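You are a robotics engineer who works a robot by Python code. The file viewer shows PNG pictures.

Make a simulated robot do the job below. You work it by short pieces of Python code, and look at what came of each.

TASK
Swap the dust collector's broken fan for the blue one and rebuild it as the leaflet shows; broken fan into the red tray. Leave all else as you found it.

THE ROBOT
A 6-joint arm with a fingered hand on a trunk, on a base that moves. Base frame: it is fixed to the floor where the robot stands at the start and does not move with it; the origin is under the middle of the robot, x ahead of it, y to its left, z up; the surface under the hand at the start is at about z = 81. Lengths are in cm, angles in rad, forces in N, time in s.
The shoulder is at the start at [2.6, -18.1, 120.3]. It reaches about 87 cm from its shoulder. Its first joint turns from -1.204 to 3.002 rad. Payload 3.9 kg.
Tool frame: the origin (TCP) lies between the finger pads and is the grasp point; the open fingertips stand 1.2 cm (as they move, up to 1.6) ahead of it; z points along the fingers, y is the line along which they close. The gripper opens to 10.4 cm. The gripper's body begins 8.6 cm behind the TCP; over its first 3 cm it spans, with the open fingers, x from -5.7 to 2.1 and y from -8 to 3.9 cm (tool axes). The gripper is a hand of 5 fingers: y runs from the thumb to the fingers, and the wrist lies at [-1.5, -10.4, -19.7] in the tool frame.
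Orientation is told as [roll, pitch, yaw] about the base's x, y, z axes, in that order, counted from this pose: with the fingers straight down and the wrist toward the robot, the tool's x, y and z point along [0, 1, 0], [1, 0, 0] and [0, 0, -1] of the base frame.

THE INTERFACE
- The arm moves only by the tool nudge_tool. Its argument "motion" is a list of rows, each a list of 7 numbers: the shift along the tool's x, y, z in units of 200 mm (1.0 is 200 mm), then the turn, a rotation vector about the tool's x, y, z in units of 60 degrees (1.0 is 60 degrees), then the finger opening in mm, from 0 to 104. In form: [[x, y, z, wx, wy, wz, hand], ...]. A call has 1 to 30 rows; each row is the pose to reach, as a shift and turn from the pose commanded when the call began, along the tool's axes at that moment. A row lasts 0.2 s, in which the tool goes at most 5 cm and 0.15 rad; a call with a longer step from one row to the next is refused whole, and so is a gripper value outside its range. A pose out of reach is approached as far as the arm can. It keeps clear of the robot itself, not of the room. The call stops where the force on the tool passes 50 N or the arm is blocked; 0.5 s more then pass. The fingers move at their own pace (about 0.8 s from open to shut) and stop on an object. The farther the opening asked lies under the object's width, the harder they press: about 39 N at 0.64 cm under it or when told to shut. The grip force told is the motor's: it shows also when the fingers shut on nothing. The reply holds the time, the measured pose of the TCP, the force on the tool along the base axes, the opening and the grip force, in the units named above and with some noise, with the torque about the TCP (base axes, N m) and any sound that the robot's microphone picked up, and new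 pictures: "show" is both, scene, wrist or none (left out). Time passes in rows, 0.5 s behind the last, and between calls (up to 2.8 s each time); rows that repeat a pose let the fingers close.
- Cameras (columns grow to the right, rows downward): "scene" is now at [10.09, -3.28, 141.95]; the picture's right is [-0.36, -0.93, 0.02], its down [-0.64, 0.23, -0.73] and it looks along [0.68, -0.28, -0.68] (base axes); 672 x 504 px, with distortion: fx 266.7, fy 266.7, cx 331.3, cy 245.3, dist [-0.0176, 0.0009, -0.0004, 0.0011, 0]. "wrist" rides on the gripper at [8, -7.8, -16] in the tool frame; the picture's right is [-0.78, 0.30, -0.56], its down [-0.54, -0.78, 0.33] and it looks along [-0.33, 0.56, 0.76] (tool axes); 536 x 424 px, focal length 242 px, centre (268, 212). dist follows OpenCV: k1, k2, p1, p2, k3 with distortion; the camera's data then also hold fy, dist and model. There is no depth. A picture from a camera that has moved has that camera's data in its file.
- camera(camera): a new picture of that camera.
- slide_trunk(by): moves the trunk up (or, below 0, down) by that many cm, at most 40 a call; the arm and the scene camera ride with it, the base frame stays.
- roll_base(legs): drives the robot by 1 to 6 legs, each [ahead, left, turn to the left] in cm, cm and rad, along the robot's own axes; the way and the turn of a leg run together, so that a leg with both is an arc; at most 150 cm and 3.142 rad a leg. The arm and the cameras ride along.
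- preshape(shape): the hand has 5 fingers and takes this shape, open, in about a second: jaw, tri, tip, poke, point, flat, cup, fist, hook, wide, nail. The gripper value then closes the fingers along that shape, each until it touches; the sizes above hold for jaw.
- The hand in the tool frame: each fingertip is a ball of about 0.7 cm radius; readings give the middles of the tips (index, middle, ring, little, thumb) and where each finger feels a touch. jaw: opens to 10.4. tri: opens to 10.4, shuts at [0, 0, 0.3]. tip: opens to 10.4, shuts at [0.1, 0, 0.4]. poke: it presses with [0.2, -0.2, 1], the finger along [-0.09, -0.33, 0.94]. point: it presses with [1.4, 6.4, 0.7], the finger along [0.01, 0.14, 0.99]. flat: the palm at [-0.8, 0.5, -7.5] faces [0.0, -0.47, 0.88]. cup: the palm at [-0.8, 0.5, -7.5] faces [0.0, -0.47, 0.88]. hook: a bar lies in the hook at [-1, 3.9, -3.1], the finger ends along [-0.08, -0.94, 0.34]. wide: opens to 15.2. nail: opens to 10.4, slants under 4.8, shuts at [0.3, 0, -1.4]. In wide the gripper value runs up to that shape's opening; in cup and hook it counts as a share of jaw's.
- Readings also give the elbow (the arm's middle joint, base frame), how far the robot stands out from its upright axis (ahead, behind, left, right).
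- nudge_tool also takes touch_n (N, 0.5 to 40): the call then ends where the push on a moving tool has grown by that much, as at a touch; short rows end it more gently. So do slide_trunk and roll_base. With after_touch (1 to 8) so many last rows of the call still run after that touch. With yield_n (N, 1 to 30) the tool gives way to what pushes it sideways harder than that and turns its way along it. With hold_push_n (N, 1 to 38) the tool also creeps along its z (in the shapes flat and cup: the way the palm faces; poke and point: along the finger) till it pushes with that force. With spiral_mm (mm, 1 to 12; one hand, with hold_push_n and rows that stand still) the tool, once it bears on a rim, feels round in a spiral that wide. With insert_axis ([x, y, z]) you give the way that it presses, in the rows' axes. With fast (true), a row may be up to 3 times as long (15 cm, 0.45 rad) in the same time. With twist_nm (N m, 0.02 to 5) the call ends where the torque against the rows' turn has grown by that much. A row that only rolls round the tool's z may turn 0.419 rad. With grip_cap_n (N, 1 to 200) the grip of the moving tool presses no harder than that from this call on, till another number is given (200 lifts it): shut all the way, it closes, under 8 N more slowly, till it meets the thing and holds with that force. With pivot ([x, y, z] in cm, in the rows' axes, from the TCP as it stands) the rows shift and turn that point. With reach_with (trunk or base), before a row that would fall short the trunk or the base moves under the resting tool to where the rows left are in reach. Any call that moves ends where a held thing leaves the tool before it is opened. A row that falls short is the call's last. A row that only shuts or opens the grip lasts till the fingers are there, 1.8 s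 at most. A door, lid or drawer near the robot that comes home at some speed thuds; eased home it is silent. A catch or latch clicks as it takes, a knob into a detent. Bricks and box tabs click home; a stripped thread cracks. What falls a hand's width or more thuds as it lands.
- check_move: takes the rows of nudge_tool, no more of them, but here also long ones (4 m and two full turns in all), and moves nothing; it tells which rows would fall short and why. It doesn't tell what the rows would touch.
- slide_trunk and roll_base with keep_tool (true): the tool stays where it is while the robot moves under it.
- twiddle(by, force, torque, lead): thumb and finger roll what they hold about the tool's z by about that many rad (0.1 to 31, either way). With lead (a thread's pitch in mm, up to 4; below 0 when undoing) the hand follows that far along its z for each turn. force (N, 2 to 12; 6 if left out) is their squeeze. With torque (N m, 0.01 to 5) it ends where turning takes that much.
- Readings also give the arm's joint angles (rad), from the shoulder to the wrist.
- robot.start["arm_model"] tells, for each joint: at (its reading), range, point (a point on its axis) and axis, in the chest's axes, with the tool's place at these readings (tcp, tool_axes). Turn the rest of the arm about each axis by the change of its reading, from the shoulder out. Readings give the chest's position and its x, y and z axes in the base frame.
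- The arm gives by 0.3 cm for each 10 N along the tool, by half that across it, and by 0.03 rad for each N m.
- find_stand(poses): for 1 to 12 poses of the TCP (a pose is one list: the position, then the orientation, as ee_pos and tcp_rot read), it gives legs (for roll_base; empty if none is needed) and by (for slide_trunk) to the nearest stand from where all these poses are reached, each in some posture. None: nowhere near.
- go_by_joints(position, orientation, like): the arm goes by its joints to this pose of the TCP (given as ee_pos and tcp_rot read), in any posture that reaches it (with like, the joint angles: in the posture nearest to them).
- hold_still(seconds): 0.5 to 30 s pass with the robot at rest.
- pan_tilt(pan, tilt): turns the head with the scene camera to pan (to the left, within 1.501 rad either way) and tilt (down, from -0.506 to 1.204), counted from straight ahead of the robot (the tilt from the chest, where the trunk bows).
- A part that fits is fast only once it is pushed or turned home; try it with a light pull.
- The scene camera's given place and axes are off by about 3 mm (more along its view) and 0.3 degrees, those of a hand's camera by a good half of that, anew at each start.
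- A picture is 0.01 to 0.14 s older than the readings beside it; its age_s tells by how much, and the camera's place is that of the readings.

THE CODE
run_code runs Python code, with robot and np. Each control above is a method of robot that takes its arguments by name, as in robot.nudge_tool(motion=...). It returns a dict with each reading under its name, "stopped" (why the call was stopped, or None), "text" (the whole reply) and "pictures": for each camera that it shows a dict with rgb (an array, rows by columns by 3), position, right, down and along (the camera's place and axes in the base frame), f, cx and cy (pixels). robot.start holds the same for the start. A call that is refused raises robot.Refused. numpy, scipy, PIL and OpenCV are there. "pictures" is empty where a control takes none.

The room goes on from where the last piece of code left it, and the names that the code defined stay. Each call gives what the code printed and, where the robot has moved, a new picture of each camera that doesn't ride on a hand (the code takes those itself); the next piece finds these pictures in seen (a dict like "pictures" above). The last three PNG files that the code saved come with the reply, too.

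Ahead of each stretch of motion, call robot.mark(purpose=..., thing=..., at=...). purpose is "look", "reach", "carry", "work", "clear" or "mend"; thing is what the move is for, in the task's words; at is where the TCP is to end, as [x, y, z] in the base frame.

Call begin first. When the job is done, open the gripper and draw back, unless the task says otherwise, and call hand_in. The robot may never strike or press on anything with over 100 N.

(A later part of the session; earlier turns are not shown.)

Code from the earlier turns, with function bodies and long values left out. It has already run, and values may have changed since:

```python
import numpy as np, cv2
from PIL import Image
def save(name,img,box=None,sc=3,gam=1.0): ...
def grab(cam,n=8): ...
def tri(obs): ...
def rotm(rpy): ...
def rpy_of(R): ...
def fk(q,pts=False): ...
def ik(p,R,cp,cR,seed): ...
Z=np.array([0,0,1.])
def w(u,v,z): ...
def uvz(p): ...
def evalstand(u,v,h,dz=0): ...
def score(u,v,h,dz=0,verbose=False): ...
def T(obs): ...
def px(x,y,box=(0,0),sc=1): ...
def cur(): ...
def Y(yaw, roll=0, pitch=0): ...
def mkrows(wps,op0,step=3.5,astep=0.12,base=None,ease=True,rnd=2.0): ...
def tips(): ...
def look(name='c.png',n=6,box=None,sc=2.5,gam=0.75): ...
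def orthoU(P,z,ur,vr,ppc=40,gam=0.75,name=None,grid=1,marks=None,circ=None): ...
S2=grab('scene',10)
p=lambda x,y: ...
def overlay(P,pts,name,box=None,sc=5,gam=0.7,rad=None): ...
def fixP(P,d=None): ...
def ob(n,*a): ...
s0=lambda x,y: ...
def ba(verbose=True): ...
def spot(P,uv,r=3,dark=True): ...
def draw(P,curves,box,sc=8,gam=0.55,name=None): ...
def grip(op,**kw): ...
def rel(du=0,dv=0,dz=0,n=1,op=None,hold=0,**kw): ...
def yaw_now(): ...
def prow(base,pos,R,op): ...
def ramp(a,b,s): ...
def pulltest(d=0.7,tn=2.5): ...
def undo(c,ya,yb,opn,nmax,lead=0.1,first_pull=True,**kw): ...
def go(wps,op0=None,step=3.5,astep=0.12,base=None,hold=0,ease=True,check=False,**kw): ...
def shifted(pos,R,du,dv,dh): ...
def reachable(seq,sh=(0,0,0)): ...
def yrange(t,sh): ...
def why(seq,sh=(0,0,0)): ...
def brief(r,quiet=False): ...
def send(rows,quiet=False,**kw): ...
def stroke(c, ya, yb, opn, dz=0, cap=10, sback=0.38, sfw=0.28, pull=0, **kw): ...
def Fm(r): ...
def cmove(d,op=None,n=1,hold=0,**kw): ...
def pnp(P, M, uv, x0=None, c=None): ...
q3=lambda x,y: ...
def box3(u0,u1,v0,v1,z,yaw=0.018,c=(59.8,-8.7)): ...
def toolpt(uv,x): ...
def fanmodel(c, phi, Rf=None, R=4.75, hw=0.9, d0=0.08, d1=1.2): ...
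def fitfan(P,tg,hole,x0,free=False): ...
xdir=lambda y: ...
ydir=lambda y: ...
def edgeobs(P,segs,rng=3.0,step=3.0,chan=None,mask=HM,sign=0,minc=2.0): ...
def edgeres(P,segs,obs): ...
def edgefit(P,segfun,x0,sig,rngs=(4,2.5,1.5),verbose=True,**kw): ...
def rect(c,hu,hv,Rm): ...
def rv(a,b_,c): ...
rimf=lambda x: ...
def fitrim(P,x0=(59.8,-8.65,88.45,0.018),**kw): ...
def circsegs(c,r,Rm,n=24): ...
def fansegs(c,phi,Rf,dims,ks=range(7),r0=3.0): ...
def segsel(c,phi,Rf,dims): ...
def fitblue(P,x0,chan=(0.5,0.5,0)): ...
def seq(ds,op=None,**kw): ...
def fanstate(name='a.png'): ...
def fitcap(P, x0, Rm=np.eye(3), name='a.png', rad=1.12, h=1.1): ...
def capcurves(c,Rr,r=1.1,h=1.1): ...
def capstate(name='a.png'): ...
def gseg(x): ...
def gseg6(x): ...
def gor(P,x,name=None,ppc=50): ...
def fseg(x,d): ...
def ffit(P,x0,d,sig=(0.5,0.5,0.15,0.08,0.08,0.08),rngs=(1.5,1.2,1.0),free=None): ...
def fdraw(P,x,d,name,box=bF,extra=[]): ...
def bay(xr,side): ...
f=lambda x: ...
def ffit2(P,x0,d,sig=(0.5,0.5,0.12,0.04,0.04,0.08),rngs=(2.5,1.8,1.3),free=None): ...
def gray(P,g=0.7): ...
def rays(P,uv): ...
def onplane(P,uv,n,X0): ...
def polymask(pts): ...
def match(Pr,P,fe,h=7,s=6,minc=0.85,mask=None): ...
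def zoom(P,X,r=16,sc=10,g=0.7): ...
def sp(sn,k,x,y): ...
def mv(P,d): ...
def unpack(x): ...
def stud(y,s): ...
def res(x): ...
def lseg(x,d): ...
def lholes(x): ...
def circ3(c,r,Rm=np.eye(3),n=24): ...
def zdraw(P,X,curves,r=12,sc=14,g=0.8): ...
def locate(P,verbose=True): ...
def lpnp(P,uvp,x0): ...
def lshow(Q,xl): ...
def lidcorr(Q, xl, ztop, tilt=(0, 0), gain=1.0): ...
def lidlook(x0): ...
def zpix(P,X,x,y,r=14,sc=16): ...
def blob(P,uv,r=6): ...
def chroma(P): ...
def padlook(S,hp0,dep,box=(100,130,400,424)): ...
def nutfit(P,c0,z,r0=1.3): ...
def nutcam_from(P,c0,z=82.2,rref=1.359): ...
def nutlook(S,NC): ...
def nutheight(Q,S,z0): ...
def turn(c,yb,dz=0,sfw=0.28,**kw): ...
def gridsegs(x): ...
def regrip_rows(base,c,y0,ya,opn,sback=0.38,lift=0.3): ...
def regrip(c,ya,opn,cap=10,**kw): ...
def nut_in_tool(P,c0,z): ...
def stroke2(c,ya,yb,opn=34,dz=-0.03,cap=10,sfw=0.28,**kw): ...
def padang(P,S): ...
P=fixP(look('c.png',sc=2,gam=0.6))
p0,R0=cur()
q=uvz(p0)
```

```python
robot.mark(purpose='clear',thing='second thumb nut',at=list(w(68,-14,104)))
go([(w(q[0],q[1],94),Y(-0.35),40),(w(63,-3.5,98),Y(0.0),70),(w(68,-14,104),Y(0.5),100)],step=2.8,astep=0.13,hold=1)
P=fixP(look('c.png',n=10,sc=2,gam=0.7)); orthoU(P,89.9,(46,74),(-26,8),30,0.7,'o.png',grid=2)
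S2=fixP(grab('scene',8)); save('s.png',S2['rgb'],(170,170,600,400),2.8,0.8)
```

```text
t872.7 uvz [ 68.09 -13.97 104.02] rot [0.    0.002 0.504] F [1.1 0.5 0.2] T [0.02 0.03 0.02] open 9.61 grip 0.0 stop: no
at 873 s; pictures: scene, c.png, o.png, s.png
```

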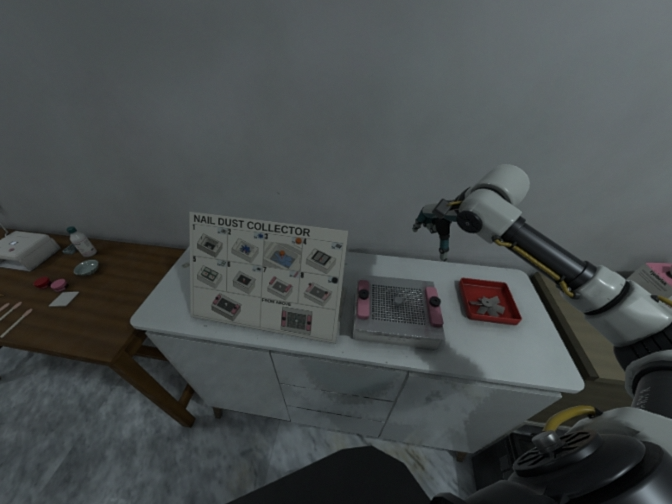

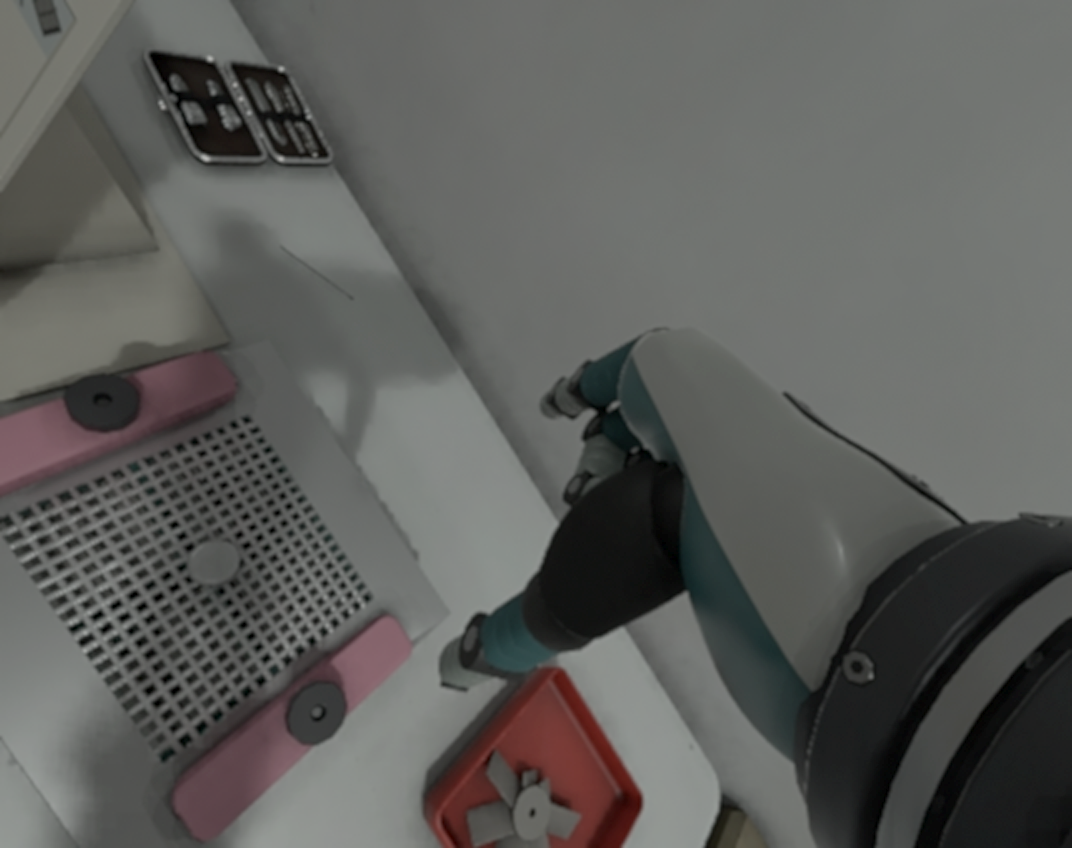

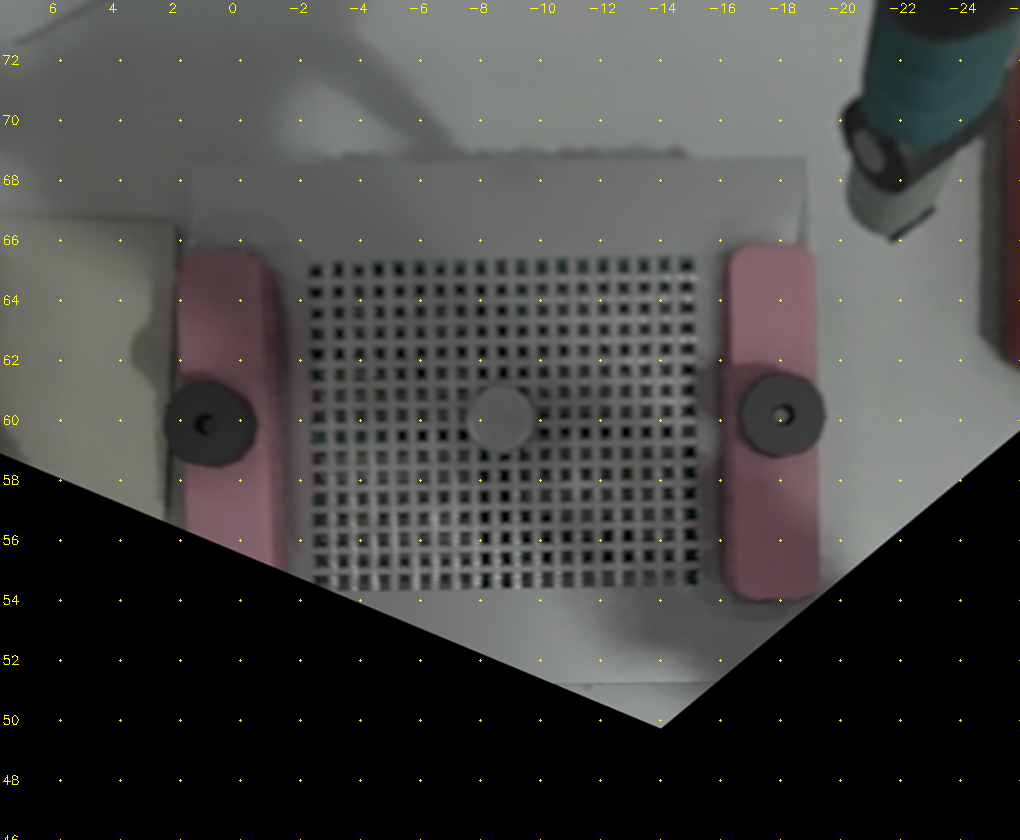

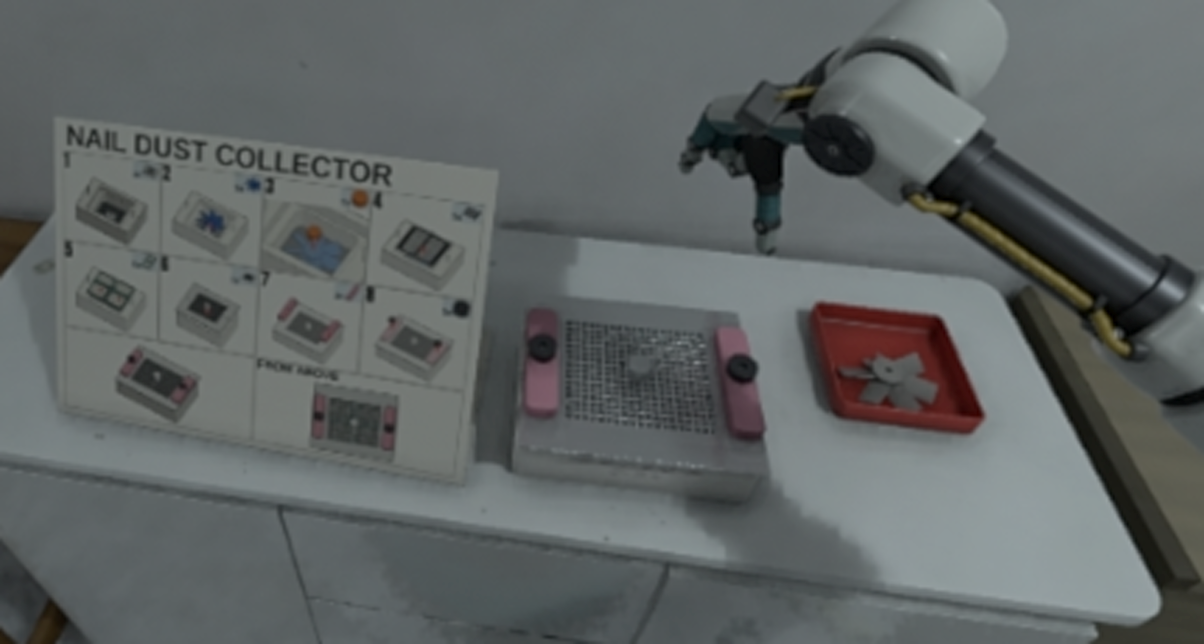

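```python
S00=fixP(robot.start['pictures']['scene'])
a=orthoU(S00,81,(42,95),(-60,65),9,0.8,grid=0); b_=orthoU(S2,81,(42,95),(-60,65),9,0.8,grid=0)
Image.fromarray(np.vstack([a,b_])).save('a.png')
```

```text
at 873 s; pictures: a.png
```

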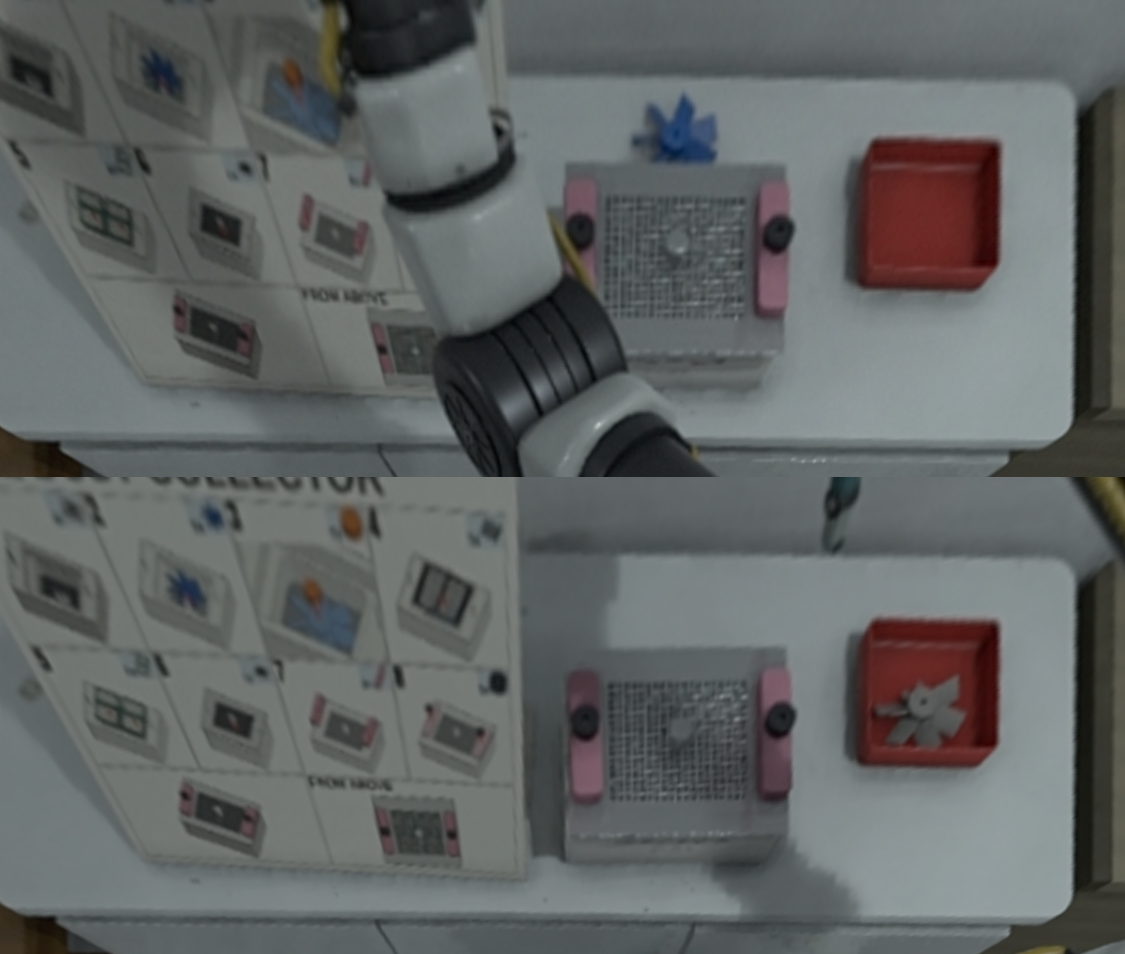

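Request:
hand_in()

```text
Handed in.
```

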